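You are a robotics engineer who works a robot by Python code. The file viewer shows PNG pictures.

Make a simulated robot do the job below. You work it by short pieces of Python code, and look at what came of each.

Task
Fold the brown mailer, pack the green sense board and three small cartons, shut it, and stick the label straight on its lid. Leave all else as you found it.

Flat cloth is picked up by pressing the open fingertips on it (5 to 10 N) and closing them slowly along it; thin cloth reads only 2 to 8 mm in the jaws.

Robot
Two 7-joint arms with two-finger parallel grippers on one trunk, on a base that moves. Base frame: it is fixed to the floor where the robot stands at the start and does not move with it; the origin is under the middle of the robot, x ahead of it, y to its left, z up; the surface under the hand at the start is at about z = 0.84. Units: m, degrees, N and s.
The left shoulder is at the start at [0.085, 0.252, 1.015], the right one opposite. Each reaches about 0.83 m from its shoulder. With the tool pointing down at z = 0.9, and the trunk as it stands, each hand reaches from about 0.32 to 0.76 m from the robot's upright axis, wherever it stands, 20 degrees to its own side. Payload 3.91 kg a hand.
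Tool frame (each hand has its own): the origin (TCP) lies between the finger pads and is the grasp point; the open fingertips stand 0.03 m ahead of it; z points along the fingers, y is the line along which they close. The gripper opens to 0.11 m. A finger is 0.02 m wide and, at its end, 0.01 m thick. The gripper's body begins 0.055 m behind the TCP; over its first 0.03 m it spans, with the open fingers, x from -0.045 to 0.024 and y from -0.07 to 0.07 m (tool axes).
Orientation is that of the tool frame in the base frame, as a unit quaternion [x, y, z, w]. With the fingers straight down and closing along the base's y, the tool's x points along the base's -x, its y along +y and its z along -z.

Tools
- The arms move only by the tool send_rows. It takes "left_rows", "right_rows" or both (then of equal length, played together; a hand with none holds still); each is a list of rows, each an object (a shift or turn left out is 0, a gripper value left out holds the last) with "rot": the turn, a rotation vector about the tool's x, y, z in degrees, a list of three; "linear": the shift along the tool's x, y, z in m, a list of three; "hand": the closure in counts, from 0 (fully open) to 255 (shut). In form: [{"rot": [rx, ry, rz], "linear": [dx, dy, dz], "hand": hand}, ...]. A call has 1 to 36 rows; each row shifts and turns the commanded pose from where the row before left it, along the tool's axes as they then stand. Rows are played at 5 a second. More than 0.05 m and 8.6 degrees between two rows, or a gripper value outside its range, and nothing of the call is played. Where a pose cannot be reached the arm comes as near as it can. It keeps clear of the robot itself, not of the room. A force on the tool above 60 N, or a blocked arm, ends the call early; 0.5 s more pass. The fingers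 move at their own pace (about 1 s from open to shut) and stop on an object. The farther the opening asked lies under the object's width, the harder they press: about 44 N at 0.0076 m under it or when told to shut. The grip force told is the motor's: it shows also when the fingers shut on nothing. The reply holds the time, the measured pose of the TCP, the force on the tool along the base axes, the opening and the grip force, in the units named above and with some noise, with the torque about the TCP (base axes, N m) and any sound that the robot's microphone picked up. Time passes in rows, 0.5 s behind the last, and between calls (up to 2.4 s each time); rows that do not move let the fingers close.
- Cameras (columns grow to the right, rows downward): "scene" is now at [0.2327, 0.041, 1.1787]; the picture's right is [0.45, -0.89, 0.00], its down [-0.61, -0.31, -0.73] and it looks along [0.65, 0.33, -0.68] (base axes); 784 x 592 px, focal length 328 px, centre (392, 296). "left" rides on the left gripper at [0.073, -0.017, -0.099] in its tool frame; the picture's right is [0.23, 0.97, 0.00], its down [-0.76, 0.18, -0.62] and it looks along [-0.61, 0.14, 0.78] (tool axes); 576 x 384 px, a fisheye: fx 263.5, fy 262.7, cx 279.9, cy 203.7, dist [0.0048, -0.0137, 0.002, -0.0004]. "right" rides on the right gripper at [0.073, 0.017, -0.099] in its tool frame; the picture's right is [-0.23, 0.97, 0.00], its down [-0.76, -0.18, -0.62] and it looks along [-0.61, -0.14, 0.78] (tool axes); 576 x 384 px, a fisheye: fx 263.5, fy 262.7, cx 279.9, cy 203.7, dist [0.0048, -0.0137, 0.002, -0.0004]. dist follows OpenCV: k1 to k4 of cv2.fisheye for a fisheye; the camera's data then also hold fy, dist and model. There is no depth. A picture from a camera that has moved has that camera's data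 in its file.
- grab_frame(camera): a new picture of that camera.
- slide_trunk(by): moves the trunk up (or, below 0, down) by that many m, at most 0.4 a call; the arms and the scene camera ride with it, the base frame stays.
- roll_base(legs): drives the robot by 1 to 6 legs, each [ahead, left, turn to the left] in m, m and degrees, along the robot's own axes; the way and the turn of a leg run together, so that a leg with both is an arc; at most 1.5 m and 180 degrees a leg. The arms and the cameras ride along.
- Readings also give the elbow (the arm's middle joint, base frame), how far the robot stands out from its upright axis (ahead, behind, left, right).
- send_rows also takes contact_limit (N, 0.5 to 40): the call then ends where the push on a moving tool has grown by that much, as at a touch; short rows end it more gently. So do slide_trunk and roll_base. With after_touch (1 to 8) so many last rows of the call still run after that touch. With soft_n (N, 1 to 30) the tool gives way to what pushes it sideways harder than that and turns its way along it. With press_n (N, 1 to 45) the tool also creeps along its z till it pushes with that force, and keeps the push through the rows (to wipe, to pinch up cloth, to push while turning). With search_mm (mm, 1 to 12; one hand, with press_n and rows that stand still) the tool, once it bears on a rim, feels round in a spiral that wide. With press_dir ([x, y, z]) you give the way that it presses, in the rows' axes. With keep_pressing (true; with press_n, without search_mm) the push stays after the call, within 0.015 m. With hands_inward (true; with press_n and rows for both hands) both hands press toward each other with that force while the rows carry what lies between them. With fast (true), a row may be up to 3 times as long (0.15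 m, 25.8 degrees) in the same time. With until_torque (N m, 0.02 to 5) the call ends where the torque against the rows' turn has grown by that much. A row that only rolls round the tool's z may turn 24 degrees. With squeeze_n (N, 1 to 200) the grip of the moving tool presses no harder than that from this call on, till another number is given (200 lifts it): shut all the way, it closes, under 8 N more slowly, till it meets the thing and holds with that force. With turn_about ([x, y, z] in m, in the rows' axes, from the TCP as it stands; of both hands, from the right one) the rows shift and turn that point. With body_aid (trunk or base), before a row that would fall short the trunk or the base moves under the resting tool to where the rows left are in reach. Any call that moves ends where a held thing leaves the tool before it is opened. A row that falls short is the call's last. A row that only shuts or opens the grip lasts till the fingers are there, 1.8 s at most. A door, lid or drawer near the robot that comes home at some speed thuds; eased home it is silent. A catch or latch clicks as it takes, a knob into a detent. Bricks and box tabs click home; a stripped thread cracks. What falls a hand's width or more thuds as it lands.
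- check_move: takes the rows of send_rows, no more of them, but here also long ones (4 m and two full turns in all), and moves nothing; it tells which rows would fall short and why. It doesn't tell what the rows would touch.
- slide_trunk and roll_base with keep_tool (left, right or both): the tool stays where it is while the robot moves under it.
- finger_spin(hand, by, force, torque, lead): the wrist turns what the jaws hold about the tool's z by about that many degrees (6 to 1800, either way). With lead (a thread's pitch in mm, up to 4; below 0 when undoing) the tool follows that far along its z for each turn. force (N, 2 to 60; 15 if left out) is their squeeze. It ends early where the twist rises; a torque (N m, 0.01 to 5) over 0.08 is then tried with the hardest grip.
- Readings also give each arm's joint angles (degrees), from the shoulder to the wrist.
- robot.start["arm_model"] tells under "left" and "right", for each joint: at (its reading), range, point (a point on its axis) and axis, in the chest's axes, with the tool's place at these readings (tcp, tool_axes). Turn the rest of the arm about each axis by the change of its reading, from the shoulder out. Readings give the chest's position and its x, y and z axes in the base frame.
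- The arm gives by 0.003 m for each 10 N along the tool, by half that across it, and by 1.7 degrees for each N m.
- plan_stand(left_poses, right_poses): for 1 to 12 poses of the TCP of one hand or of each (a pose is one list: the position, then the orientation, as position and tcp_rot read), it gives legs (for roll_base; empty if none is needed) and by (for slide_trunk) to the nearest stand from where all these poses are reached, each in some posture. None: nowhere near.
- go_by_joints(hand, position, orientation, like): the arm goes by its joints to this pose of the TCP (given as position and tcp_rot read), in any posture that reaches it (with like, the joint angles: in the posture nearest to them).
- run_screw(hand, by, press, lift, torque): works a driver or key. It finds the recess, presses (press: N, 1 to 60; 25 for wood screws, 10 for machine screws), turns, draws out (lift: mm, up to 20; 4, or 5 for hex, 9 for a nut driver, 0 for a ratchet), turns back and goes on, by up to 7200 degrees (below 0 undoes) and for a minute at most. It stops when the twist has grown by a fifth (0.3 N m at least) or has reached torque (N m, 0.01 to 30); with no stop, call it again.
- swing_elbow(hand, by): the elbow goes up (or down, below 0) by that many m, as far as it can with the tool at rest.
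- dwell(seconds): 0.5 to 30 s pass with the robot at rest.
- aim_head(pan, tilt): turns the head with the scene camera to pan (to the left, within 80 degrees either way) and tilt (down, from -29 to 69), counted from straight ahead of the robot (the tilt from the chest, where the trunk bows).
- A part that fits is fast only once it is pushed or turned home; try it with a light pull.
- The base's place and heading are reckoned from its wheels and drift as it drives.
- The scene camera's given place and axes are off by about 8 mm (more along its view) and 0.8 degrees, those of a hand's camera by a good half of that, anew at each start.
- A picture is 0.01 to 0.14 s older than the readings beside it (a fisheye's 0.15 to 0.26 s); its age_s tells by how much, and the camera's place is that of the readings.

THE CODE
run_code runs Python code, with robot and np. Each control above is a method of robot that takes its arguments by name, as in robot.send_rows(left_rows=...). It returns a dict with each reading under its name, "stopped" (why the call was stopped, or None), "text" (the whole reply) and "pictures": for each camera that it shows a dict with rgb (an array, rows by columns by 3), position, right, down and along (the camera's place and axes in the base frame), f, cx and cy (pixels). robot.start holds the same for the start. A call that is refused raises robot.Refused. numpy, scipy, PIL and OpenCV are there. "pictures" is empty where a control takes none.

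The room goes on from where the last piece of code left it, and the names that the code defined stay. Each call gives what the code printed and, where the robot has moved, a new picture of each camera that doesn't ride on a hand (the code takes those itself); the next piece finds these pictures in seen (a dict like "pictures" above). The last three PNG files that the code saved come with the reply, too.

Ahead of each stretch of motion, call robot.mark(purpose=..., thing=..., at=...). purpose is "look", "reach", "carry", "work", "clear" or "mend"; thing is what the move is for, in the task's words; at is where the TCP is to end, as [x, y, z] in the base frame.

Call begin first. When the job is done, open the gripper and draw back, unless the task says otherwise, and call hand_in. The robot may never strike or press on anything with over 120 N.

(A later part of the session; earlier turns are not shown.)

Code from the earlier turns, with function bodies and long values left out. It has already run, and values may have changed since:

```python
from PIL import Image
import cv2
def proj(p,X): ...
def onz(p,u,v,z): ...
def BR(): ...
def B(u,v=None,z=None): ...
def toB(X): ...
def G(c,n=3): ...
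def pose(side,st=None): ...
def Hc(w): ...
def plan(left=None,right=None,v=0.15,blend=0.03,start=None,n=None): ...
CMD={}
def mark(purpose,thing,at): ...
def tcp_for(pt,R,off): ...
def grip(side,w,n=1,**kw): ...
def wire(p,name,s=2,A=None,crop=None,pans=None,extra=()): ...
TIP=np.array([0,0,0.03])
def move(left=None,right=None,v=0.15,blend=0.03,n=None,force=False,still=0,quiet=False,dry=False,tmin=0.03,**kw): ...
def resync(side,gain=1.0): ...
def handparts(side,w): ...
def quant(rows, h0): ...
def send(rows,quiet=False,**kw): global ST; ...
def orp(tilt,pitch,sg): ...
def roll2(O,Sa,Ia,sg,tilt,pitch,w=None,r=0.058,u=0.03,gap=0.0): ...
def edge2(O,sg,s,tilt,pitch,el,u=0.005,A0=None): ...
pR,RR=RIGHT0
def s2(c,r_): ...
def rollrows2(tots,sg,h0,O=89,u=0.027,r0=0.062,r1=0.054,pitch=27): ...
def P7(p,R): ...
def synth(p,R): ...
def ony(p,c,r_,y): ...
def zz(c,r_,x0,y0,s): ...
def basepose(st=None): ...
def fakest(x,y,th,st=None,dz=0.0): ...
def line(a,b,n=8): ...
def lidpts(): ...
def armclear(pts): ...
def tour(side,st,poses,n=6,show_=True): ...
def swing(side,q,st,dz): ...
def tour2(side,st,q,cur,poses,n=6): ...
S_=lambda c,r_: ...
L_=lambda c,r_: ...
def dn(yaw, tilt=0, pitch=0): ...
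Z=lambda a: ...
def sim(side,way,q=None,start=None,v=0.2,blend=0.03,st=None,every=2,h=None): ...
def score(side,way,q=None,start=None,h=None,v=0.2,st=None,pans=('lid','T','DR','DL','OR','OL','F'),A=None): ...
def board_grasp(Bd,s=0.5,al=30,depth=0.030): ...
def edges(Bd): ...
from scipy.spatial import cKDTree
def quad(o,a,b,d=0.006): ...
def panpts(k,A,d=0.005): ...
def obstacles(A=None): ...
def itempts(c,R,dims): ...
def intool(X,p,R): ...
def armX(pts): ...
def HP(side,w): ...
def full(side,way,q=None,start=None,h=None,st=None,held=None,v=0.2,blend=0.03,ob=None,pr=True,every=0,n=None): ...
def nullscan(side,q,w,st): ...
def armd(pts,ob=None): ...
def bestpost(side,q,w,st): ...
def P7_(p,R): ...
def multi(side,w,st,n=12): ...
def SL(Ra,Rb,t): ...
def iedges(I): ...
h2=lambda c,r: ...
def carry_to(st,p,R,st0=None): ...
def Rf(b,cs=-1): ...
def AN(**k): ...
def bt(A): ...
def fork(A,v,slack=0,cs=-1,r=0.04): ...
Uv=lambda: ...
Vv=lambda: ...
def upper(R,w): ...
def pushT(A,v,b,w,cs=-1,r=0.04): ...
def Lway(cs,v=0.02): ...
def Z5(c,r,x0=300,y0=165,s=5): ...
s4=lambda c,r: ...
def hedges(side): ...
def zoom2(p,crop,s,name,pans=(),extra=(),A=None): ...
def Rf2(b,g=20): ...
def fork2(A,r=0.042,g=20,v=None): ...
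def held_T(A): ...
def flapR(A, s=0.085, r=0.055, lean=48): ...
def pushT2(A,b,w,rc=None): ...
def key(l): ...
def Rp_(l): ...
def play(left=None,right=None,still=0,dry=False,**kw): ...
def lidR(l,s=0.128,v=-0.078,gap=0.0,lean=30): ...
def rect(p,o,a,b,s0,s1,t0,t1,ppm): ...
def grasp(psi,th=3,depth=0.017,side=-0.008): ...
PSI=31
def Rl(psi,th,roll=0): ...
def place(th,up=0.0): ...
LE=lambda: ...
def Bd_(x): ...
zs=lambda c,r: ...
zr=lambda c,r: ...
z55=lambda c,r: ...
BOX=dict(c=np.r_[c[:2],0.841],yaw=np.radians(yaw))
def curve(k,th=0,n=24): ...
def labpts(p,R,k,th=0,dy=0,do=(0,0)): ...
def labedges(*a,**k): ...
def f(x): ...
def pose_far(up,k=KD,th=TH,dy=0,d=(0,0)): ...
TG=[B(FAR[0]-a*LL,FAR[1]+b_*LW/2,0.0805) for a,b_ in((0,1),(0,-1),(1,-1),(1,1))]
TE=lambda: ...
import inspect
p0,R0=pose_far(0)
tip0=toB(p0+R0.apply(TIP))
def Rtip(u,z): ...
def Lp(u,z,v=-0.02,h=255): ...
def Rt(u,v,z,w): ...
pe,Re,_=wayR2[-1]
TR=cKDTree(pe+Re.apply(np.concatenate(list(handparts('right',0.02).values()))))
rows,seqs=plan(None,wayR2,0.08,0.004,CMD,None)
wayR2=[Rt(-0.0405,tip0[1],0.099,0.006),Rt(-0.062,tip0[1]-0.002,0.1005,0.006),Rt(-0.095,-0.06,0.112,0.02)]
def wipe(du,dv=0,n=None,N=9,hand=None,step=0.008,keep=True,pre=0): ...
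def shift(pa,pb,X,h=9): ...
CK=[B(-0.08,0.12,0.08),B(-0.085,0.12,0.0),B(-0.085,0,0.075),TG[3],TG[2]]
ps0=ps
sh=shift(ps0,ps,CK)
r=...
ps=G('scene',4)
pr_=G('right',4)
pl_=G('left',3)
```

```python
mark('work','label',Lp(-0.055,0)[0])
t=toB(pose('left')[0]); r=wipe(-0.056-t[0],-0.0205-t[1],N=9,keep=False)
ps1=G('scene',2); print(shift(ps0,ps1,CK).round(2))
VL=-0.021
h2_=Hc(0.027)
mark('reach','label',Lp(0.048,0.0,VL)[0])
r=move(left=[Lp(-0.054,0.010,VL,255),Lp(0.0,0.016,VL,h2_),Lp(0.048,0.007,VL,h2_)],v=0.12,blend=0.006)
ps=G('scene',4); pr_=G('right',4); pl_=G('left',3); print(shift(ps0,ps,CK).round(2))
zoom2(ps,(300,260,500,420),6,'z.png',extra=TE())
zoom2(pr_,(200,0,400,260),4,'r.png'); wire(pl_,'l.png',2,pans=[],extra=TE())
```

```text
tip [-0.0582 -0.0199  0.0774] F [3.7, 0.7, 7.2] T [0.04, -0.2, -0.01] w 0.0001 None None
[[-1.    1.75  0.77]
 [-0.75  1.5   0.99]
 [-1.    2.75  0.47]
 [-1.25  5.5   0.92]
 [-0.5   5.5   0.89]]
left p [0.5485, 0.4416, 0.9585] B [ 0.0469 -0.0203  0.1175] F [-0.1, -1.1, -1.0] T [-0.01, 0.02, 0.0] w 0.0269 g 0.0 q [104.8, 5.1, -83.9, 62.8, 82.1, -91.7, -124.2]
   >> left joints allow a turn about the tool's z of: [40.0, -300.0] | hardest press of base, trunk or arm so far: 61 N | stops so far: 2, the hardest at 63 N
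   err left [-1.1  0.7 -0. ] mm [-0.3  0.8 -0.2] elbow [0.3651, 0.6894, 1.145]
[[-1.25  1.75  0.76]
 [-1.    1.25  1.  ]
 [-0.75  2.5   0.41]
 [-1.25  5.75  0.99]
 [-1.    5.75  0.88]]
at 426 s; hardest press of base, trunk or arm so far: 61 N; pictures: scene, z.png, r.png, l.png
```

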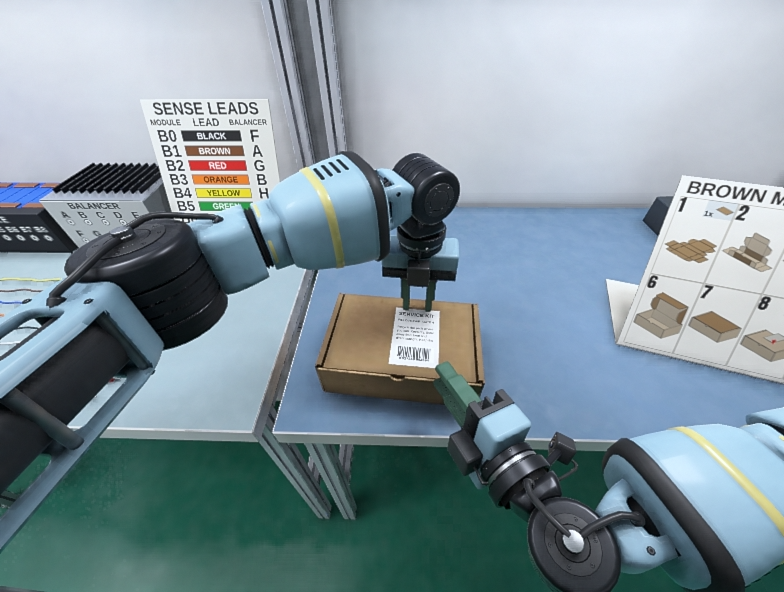

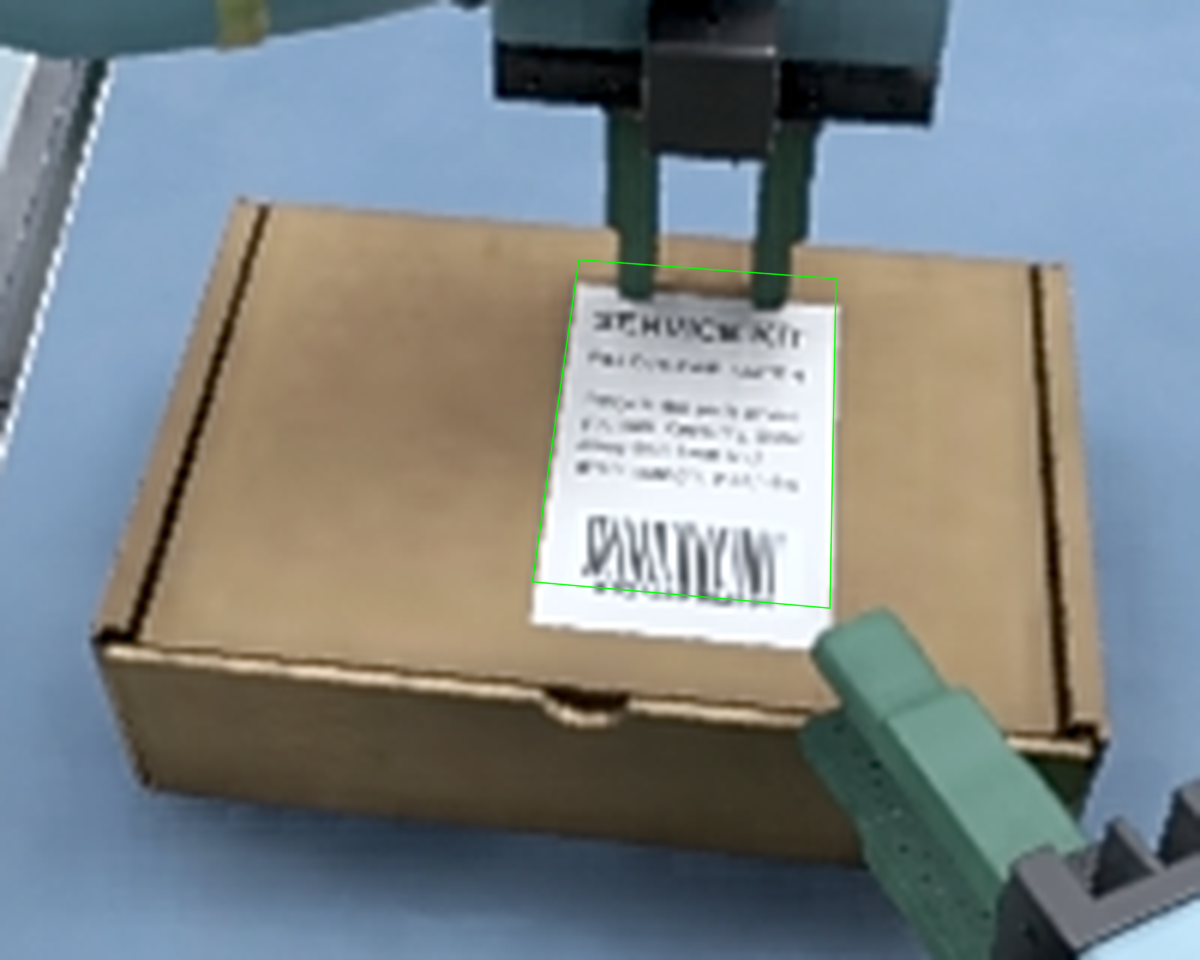

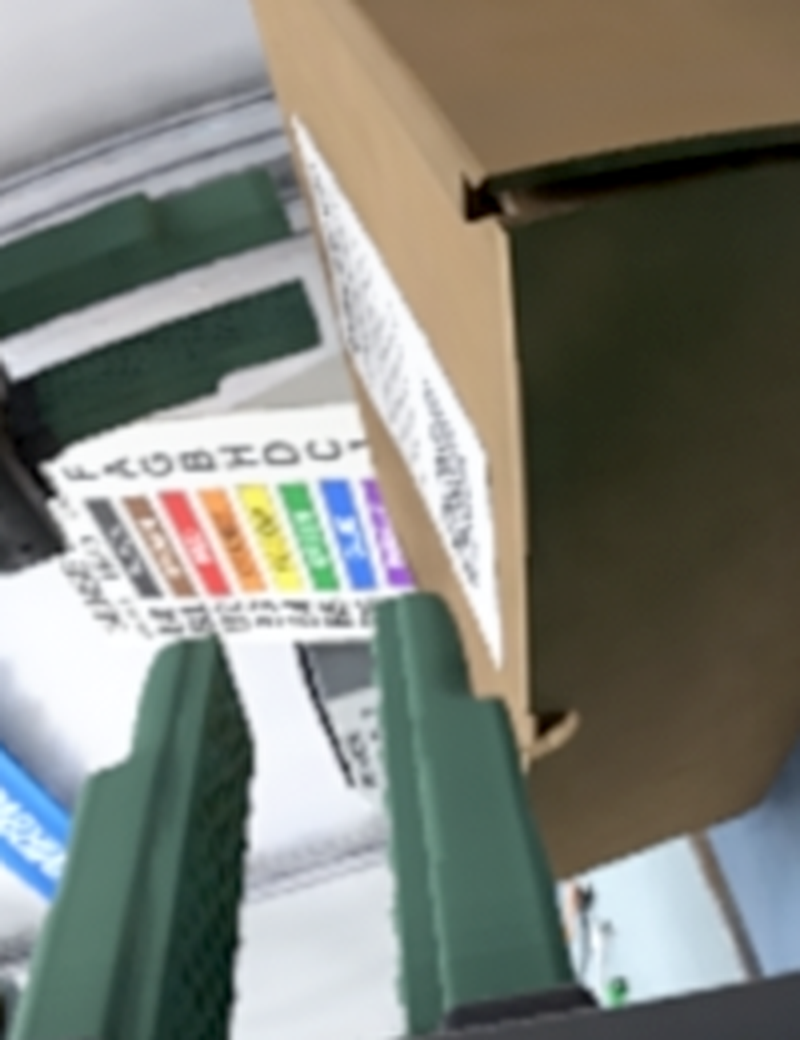

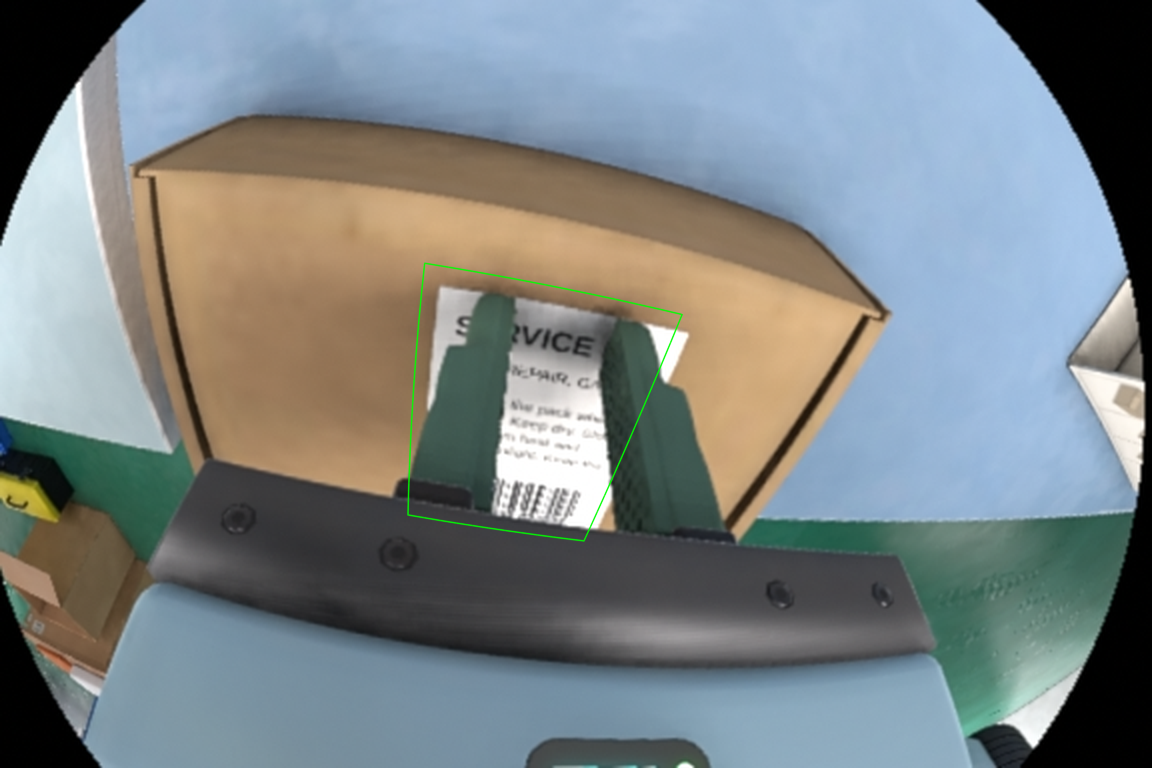

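```python
def stroke(u0,u1,v0,v1,N=10):
    p,R=pose('left'); t=toB(p+R.apply(TIP)); L=lambda d:{'linear':[float(a) for a in R.inv().apply(BR().apply(d))]}
    n=int(np.ceil(abs(u1-u0)/0.009))
    rows=[L([u0-t[0],v0-t[1],0.0805-t[2]]),L([0,0,0]),L([0,0,0])]+[L([(u1-u0)/n,(v1-v0)/n,0]) for i in range(n)]
    r=send({'left_rows':rows},press_n=N,quiet=True); resync('left')
    print('tip',toB(pose('left')[0]+pose('left')[1].apply(TIP)).round(4),'F',r['left_force'],'T',r['left_torque'],'w',r['left_width'],r['stopped'],r.get('sound'))
    return r
mark('work','label',Lp(-0.056,0)[0])
r=stroke(0.044,-0.056,-0.021,-0.0205)
ps1=G('scene',2); sh=shift(ps,ps1,CK); print(sh.round(2))
assert not r['stopped'] and np.abs(sh[1,:2]).max()<4
h3_=Hc(0.052)
mark('reach','label',Lp(0.042,0.0,VL)[0])
r=move(left=[Lp(-0.055,0.010,VL,h2_),Lp(0.0,0.016,VL,h3_),Lp(0.044,0.007,VL,h3_)],v=0.12,blend=0.006)
ps=G('scene',4); pr_=G('right',4); pl_=G('left',3); print(shift(ps0,ps,CK).round(2))
zoom2(ps,(300,260,500,420),6,'z.png')
zoom2(pr_,(200,0,400,260),4,'r.png'); wire(pl_,'l.png',2,pans=[])
```

```text
tip [-0.0512 -0.0209  0.0772] F [4.4, 0.6, 8.8] T [0.08, -0.23, -0.01] w 0.0269 None None
[[-1.    2.75  0.95]
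 [-1.    2.5   0.99]
 [-1.    3.25  0.85]
 [-1.    3.25  0.83]
 [ 0.25  2.5   0.87]]
left p [0.5443, 0.4407, 0.9591] B [ 0.0427 -0.0213  0.1181] F [0.0, -0.2, -0.3] T [-0.01, -0.04, 0.01] w 0.0524 g 0.2 q [103.6, 5.5, -82.0, 64.6, 80.0, -93.2, -123.2]
   >> left joints allow a turn about the tool's z of: [50.0, -300.0] | hardest press of base, trunk or arm so far: 61 N | stops so far: 2, the hardest at 63 N
   err left [-1.3 -0.3  0.6] mm [ 0.   0.7 -0.2] elbow [0.3634, 0.688, 1.1388]
[[-2.25  4.25  0.74]
 [-1.75  3.75  0.99]
 [-1.    5.75  0.44]
 [-1.75  8.75  0.99]
 [-3.25 10.    0.87]]
at 431 s; hardest press of base, trunk or arm so far: 61 N; pictures: scene, z.png, r.png, l.png
```

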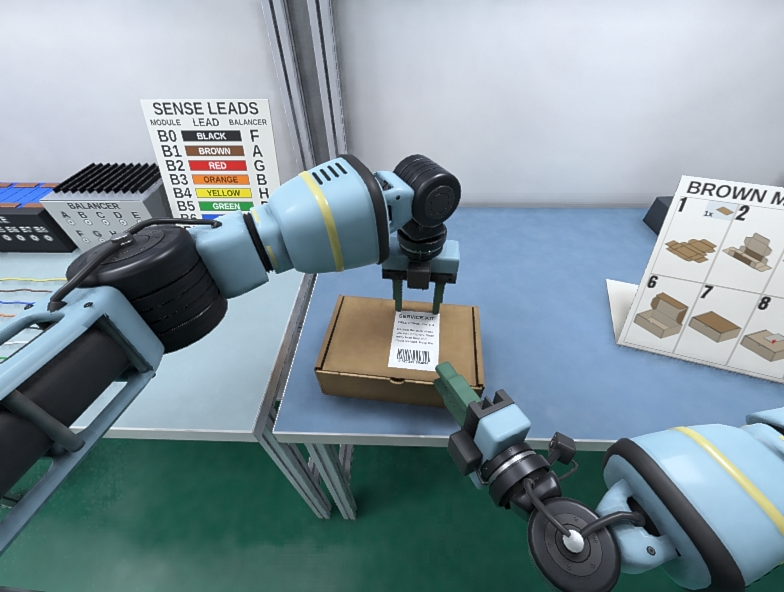

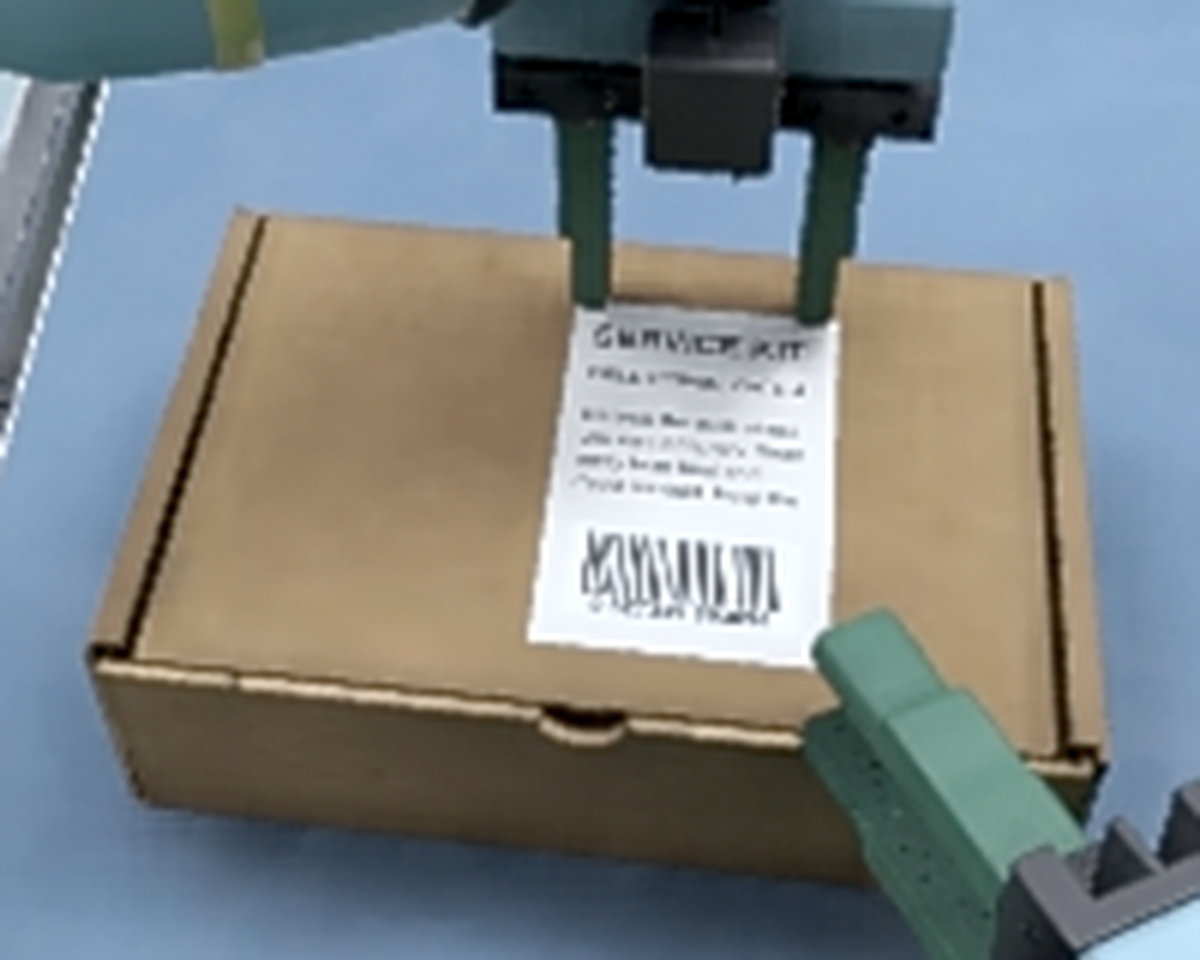

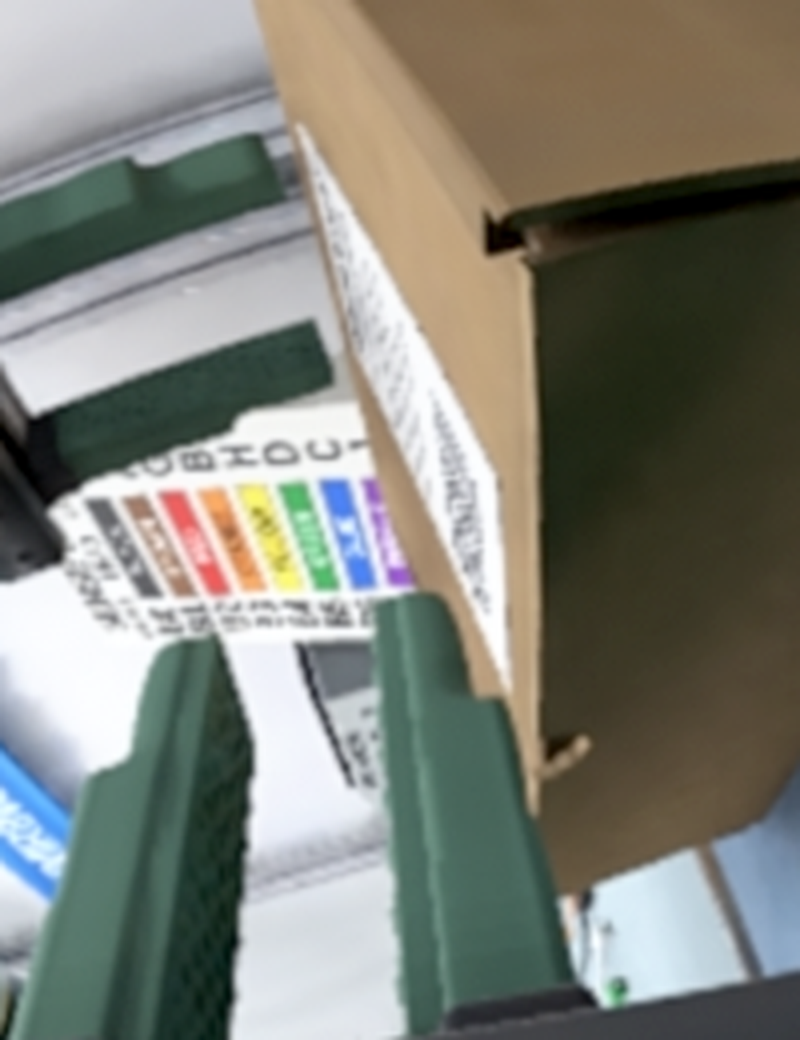

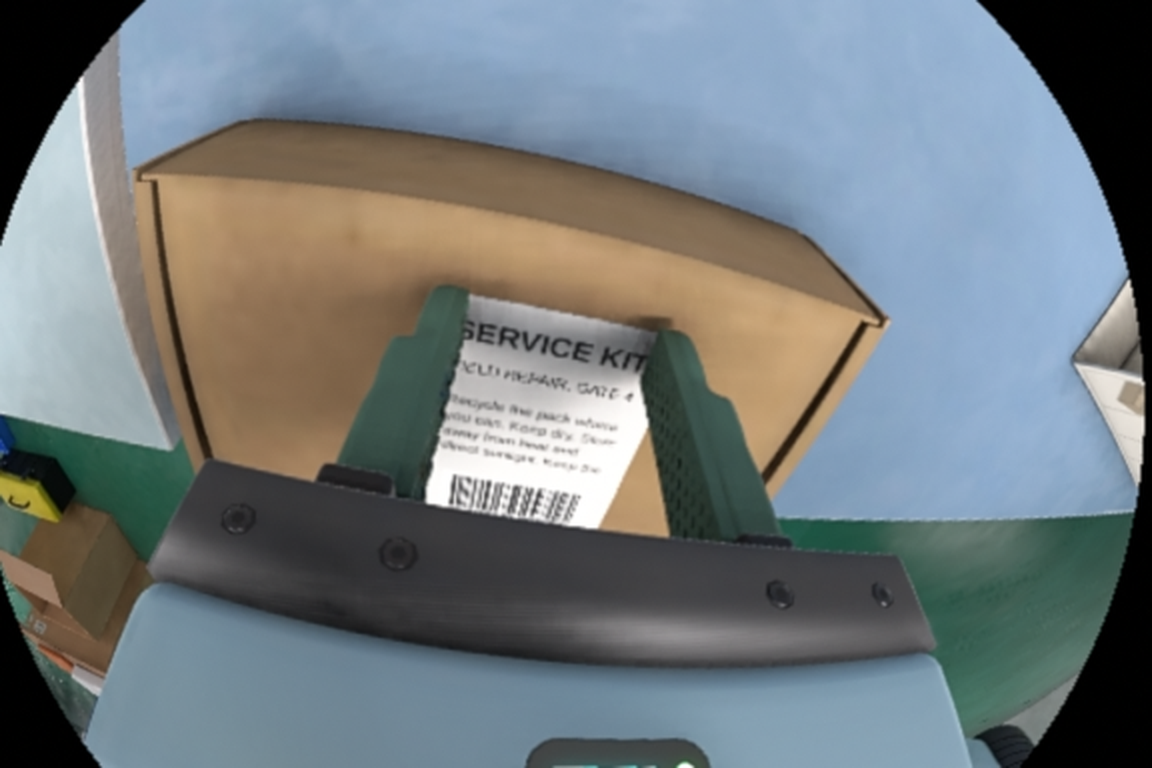

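```python
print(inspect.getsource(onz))
for nm,(x,y) in dict(NL=(527,641),NR=(815,667),FR=(839,322),FL=(575,303)).items():
    print(nm,toB(onz(ps,np.array([300+(x+0.5)/6-0.5,260+(y+0.5)/6-0.5]),0.841+0.0805)).round(4))
pe,Re=pose('right'); TR=cKDTree(pe+Re.apply(np.concatenate(list(handparts('right',0.02).values()))))
for u in(-0.056,-0.066):
    p_,R_,_=Lp(u,-0.003); print(u,{nm:int(1e3*TR.query(p_+R_.apply(pts))[0].min()) for nm,pts in handparts('left',0.052).items()})
RR=BR()*Rl(PSI,14)
wayR3=[Rt(-0.10,-0.12,0.122,0.03),(tcp_for(B(-0.095,-0.235,0.155),RR,TIP),RR,Hc(0.09))]
full('right',wayR3,every=2); move(right=wayR3,dry=True)
```

```text
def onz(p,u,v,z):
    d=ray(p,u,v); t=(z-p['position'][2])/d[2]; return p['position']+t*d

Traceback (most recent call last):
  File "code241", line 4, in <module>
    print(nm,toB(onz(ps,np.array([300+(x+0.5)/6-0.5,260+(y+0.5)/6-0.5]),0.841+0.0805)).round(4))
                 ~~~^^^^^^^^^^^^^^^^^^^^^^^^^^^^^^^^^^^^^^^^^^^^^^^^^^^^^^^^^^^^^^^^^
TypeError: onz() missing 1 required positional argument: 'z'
at 431 s; hardest press of base, trunk or arm so far: 61 N; pictures: none, as the robot has not moved
```

```python
for nm,(x,y) in dict(NL=(527,641),NR=(815,667),FR=(839,322),FL=(575,303)).items():
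    print(nm,toB(onz(ps,300+(x+0.5)/6-0.5,260+(y+0.5)/6-0.5,0.841+0.0805)).round(4))
pe,Re=pose('right'); TR=cKDTree(pe+Re.apply(np.concatenate(list(handparts('right',0.02).values()))))
for u in(-0.056,-0.066):
    p_,R_,_=Lp(u,-0.003); print(u,{nm:int(1e3*TR.query(p_+R_.apply(pts))[0].min()) for nm,pts in handparts('left',0.052).items()})
RR=BR()*Rl(PSI,14)
wayR3=[Rt(-0.10,-0.12,0.122,0.03),(tcp_for(B(-0.095,-0.235,0.155),RR,TIP),RR,Hc(0.09))]
full('right',wayR3,every=2); move(right=wayR3,dry=True)
```

```text
NL [-0.0734  0.0173  0.0805]
NR [-0.0733 -0.055   0.0805]
FR [ 0.0422 -0.0595  0.0805]
FL [0.0418 0.0174 0.0805]
-0.056 {'f+': 21, 'f-': 65, 'body': 22, 'cam': 132, 'wrist': 95}
-0.066 {'f+': 12, 'f-': 61, 'body': 20, 'cam': 125, 'wrist': 87}
    0 [0.377 0.375 0.961] [  95.   37. -122.  137.  -37.  -78.   19.] elb [0.28 0.   1.09] {'hand-lid': 29, 'hand-tray': 20}
    2 [0.372 0.304 0.976] [ 101.   54. -127.  143.  -42.  -68.   23.] elb [ 0.23 -0.07  1.12] {'hand-tray': 39}
    4 [0.373 0.235 0.997] [ 124.   67. -146.  143.  -45.  -53.   35.] elb [ 0.17 -0.12  1.19] {}
right 6 rows {'hand-lid': (29, 0), 'hand-tray': (20, 0)} jm 1 err 0.016 q [ 127.   74. -146.  143.  -44.  -45.   34.] elb [ 0.13 -0.13  1.19]
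  arm right table 0.141 board 0.266 q [ 127.   73. -147.  143.  -44.  -45.   34.] elbow [ 0.132 -0.128  1.188] maxerr 0.0161
  hand-board 0.254
8 rows; right hand would fall short: row 5, 6, 7, 8 (row 5: joint 4 at its end (1 is at the shoulder); short by 0.019 m and 1.0 degrees; the last pose is in reach with the trunk moved by 0.05 m; with body_aid the robot looks for a place from which the rows are in reach)
at 431 s; hardest press of base, trunk or arm so far: 61 N; pictures: scene
```

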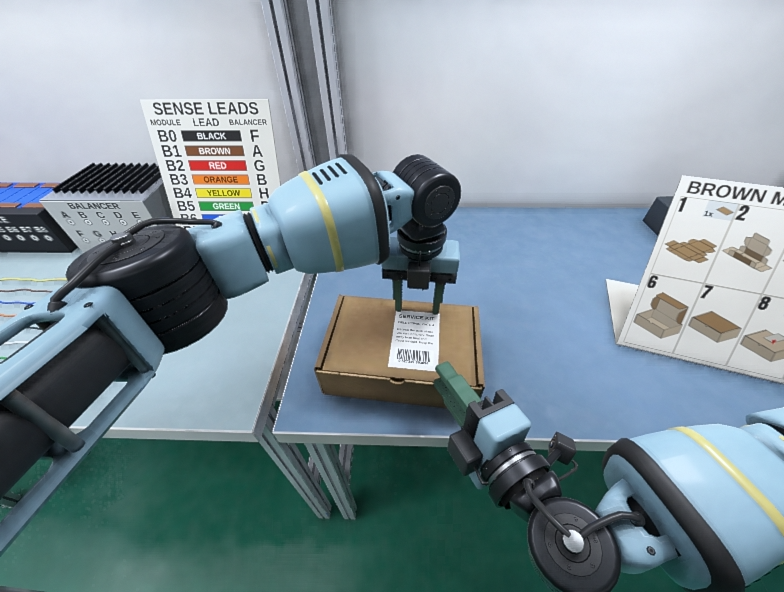

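```python
mark('work','label',Lp(-0.068,0)[0])
r=stroke(0.036,-0.069,-0.0208,-0.0200,N=9)
ps1=G('scene',3); sh=shift(ps,ps1,CK); print(sh.round(2))
zoom2(ps1,(300,260,500,420),6,'z.png')
RR=BR()*Rl(45,22)
wayR3=[Rt(-0.097,-0.11,0.125,0.03),(tcp_for(B(-0.045,-0.235,0.17),RR,TIP),RR,Hc(0.09))]
full('right',wayR3,every=2); move(right=wayR3,dry=True)
RLe=BR()*dn(-165)
wayL3=[Lp(-0.062,0.03,VL,h3_),(tcp_for(B(0.02,0.03,0.225),RLe,TIP),RLe,Hc(0.10))]
full('left',wayL3,every=2); move(left=wayL3,dry=True)
```

```text
tip [-0.0672 -0.0206  0.0783] F [3.8, 0.4, 9.3] T [-0.05, -0.22, 0.04] w 0.0524 None None
[[-1.5   4.5   0.95]
 [-1.75  4.25  0.99]
 [-1.25  5.    0.86]
 [ 5.    7.    0.75]
 [-6.   -4.75  0.83]]
    0 [0.378 0.377 0.961] [  95.   37. -121.  137.  -37.  -78.   19.] elb [0.29 0.   1.09] {'hand-lid': 29, 'hand-tray': 20}
    2 [0.387 0.314 0.98 ] [ 104.   53. -125.  141.  -38.  -62.   25.] elb [ 0.23 -0.07  1.13] {'hand-lid': 39, 'hand-tray': 29}
    4 [0.411 0.252 1.003] [ 116.   71. -127.  138.  -37.  -31.   34.] elb [ 0.15 -0.12  1.17] {}
    6 [0.428 0.21  1.019] [ 119.   79. -122.  132.  -39.  -10.   41.] elb [ 0.11 -0.14  1.18] {}
right 7 rows {'hand-lid': (29, 0), 'hand-tray': (20, 0)} jm 3 err 0.000 q [ 119.   79. -122.  132.  -39.  -10.   41.] elb [ 0.11 -0.14  1.18]
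  arm right table 0.141 board 0.266 q [ 120.   79. -123.  132.  -39.  -10.   41.] elbow [ 0.108 -0.136  1.179] maxerr 0.0000
  hand-board 0.189
9 rows; every row is in reach
    0 [0.437 0.445 0.967] [ 101.   15.  -81.   96.   80.  -97. -102.] elb [0.36 0.74 1.12] {'hand-lid': 16, 'hand-tray': 18}
    2 [0.472 0.464 1.026] [ 106.   15.  -77.   89.   84. -102. -102.] elb [0.36 0.75 1.16] {}
    4 [0.514 0.487 1.082] [ 112.   15.  -74.   79.   87. -106. -104.] elb [0.36 0.74 1.19] {}
left 6 rows {'hand-lid': (16, 0), 'hand-tray': (18, 0)} jm 8 err 0.000 q [ 113.   14.  -73.   76.   87. -107. -105.] elb [0.36 0.74 1.2 ]
  arm left table 0.217 board 0.424 q [ 113.   14.  -73.   76.   87. -107. -105.] elbow [0.362 0.741 1.199] maxerr 0.0001
  hand-board 0.370
8 rows; every row is in reach
at 434 s; hardest press of base, trunk or arm so far: 61 N; pictures: scene, z.png
```

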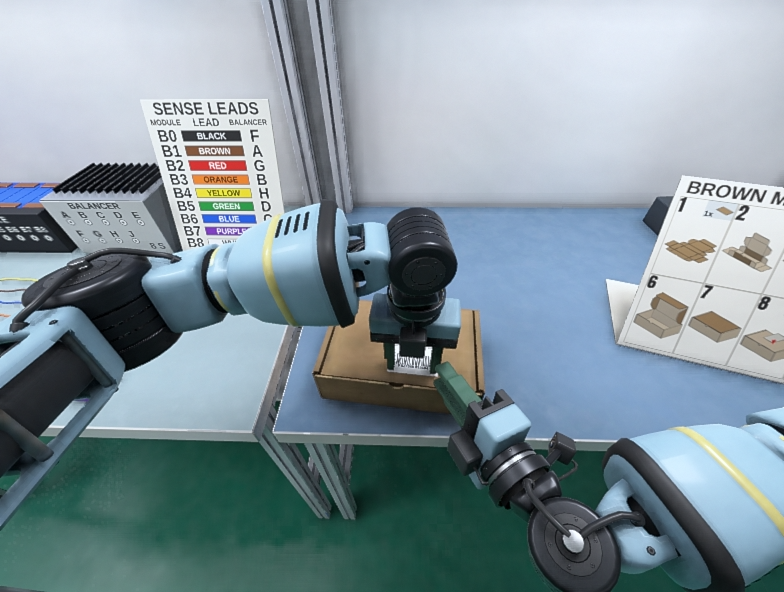

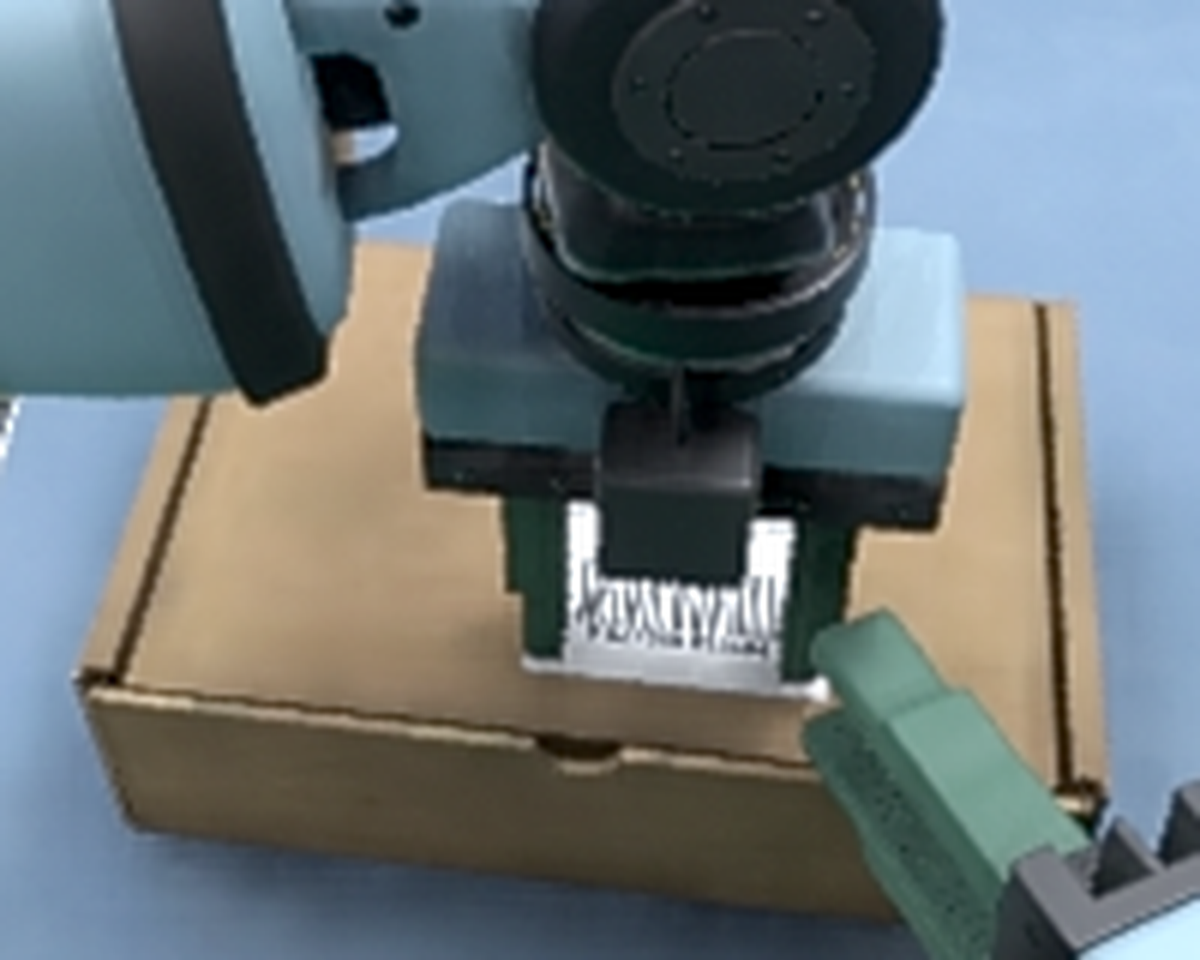

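```python
c_old=BOX['c'].copy(); BOX['c']=B(-0.017,0,0); OB=obstacles(); BOX['c']=c_old
wayR3=[Rt(-0.099,-0.11,0.128,0.025),(tcp_for(B(-0.045,-0.24,0.175),RR,TIP),RR,Hc(0.09))]
wayL3=[Lp(-0.063,0.03,VL,h3_),(tcp_for(B(0.01,0.02,0.225),RLe,TIP),RLe,Hc(0.10))]
q,m,jm,err=full('right',wayR3)
assert min(d for d,i in m.values())>0.008 and err<0.002
mark('clear','brown mailer',wayL3[-1][0])
r=move(left=wayL3,right=wayR3,v=0.13,blend=0.02,still=1)
ps=G('scene',8); pr_=G('right',6); pl_=G('left',8)
zoom2(ps,(300,270,500,430),6,'z.png')
wire(pr_,'r.png',2,pans=[]); wire(pl_,'l.png',2,pans=[])
```

```text
right 7 rows {'hand-lid': (19, 0), 'hand-tray': (17, 0)} jm 2 err 0.000 q [ 121.   80. -123.  132.  -37.   -8.   40.] elb [ 0.1  -0.14  1.18]
left p [0.5164, 0.4851, 1.0959] B [0.0131 0.022  0.2549] F [0.4, -0.5, 0.4] T [0.04, -0.02, 0.0] w 0.1004 g 0.1 q [116.6, 14.3, -78.6, 76.7, 92.4, -103.5, -102.9]
right p [0.4279, 0.205, 1.0236] B [-0.0646 -0.2613  0.1826] F [-0.2, -0.4, 0.5] T [0.01, -0.02, 0.0] w 0.0906 g 0.0 q [116.5, 80.4, -117.8, 131.8, -32.0, -7.5, 34.8]
   >> left joints allow a turn about the tool's z of: [60.0, -270.0] | right joints allow a turn about the tool's z of: [290.0, -240.0] | hardest press of base, trunk or arm so far: 61 N | stops so far: 2, the hardest at 63 N
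   err left [ 3.1  2.  -0.1] mm [-0.1  0.9  0.2] elbow [0.3609, 0.7373, 1.2127]
   err right [ 0.1 -0.1 -0.3] mm [0.  0.1 0.1] elbow [0.1003, -0.1388, 1.1759]
at 438 s; hardest press of base, trunk or arm so far: 61 N; pictures: scene, z.png, r.png, l.png
```

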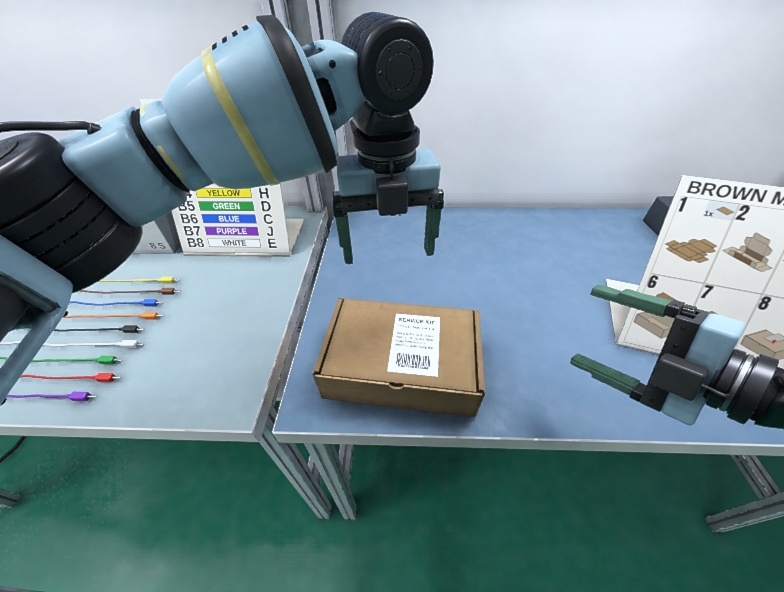

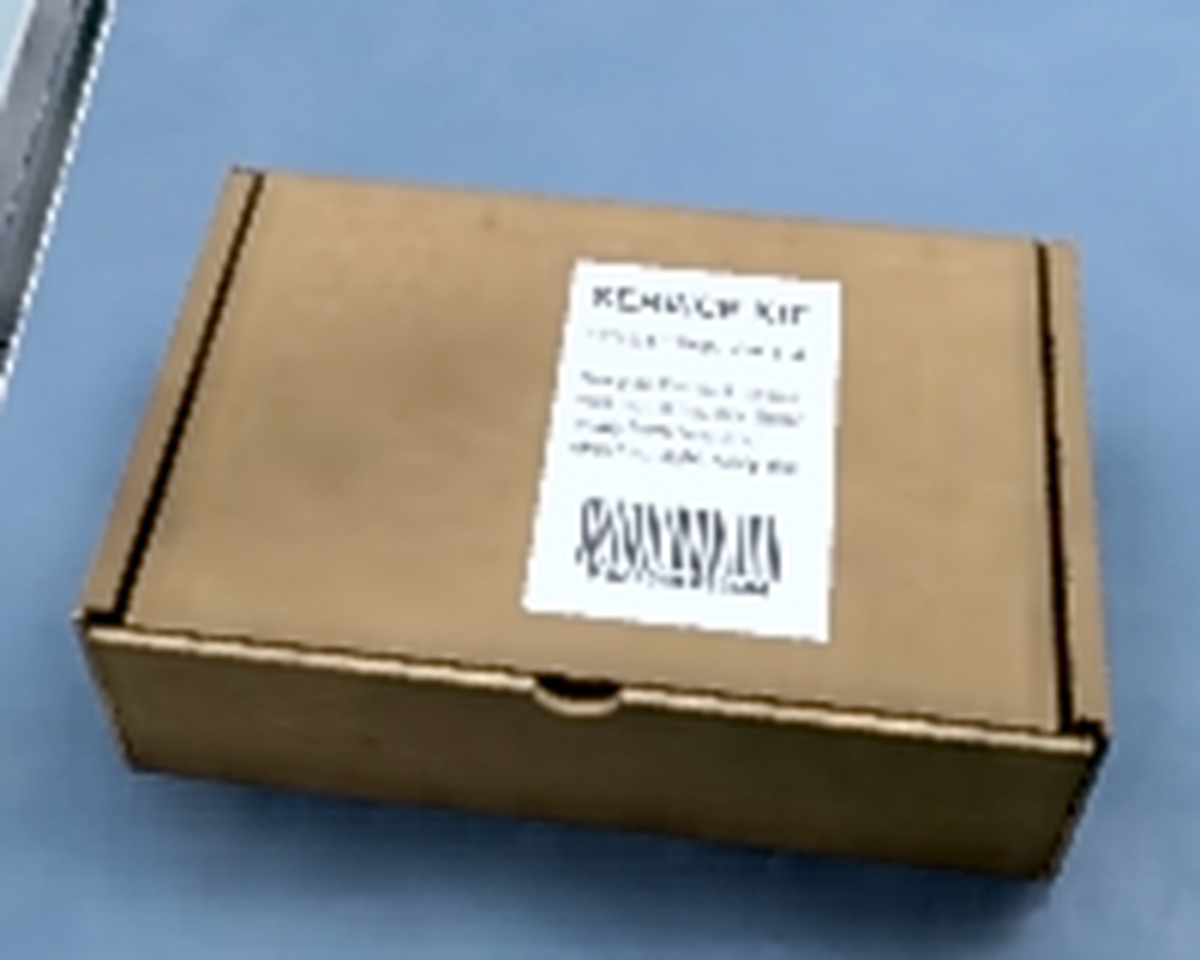

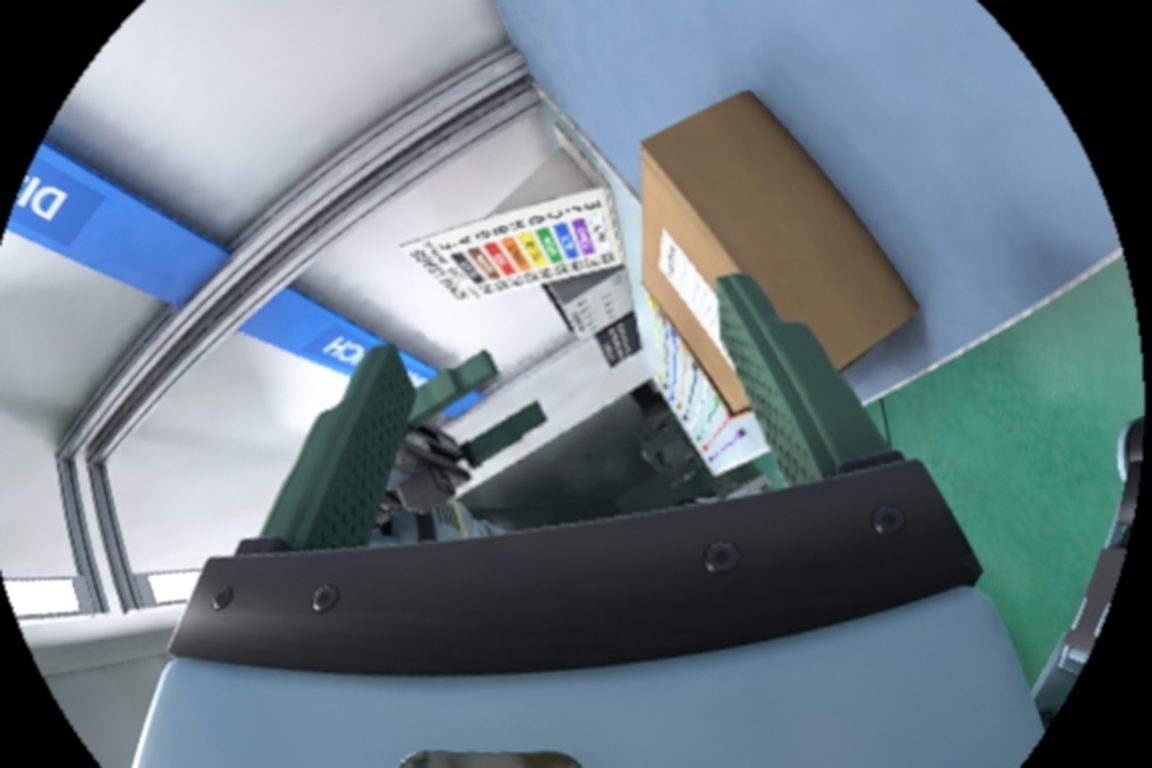

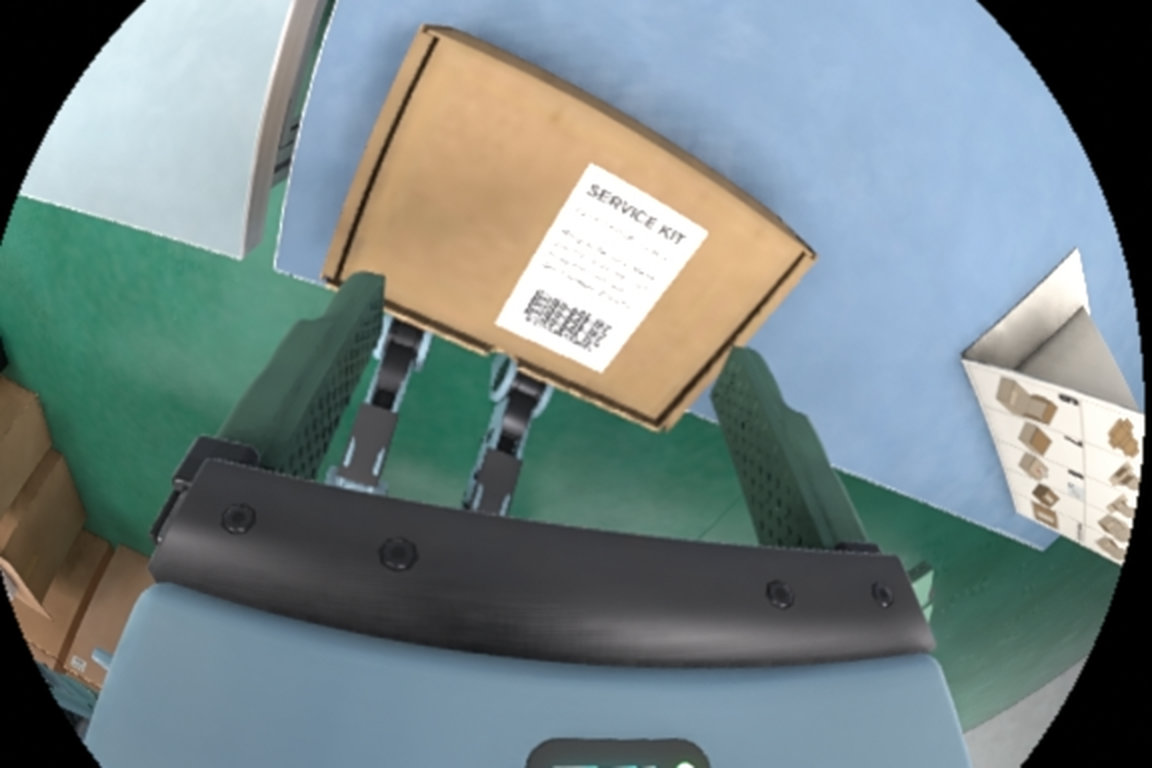

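```python
def rect(p,s=0.00025):
    us=np.arange(0.09,-0.125,-s); vs=np.arange(0.145,-0.145,-s); U,V=np.meshgrid(us,vs,indexing='ij')
    X=BOX['c']+BR().apply(np.c_[U.ravel(),V.ravel(),np.full(U.size,0.0805)]); uv=proj(p,X).astype(np.float32)
    return cv2.remap(p['rgb'],uv[:,0].reshape(U.shape),uv[:,1].reshape(U.shape),cv2.INTER_CUBIC)
for nm,p in(('scene',ps),('left',pl_)):
    im=rect(p); b=im[:,:,2].astype(float); g=cv2.GaussianBlur(im.astype(np.float32),(0,0),2)
    m=(im.min(2)>200).astype(np.uint8); m=cv2.morphologyEx(m,cv2.MORPH_CLOSE,np.ones((41,41),np.uint8))
    cs,_=cv2.findContours(m,cv2.RETR_EXTERNAL,cv2.CHAIN_APPROX_NONE); c=max(cs,key=cv2.contourArea)[:,0].astype(float)
    (cx,cy),(w,h),a=cv2.minAreaRect(c.astype(np.float32)); out={}
    for k,sel in(('L',(c[:,0]<cx-120)&(abs(c[:,1]-cy)<190)),('R',(c[:,0]>cx+120)&(abs(c[:,1]-cy)<190))):
        out['label'+k]=np.degrees(np.arctan(np.polyfit(c[sel,1],c[sel,0],1)[0]))
    for k,(x0,x1) in(('L',(60,190)),('R',(980,1100))):
        ys=np.arange(200,600,5); xs=[x0+np.argmin(g[y,x0:x1].sum(1)) for y in ys]; out['lid'+k]=np.degrees(np.arctan(np.polyfit(ys,xs,1)[0]))
    print(nm,{k:round(float(v),2) for k,v in out.items()},'size mm',round(w/4,1),round(h/4,1))
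    Image.fromarray(im).save(nm+'_rect.png')
```

```text
scene {'labelL': -0.61, 'labelR': -1.04, 'lidL': -0.78, 'lidR': -1.23} size mm 76.7 117.1
left {'labelL': -0.95, 'labelR': -1.5, 'lidL': -0.88, 'lidR': -1.43} size mm 77.2 114.0
at 438 s; hardest press of base, trunk or arm so far: 61 N; pictures: scene_rect.png, left_rect.png
```

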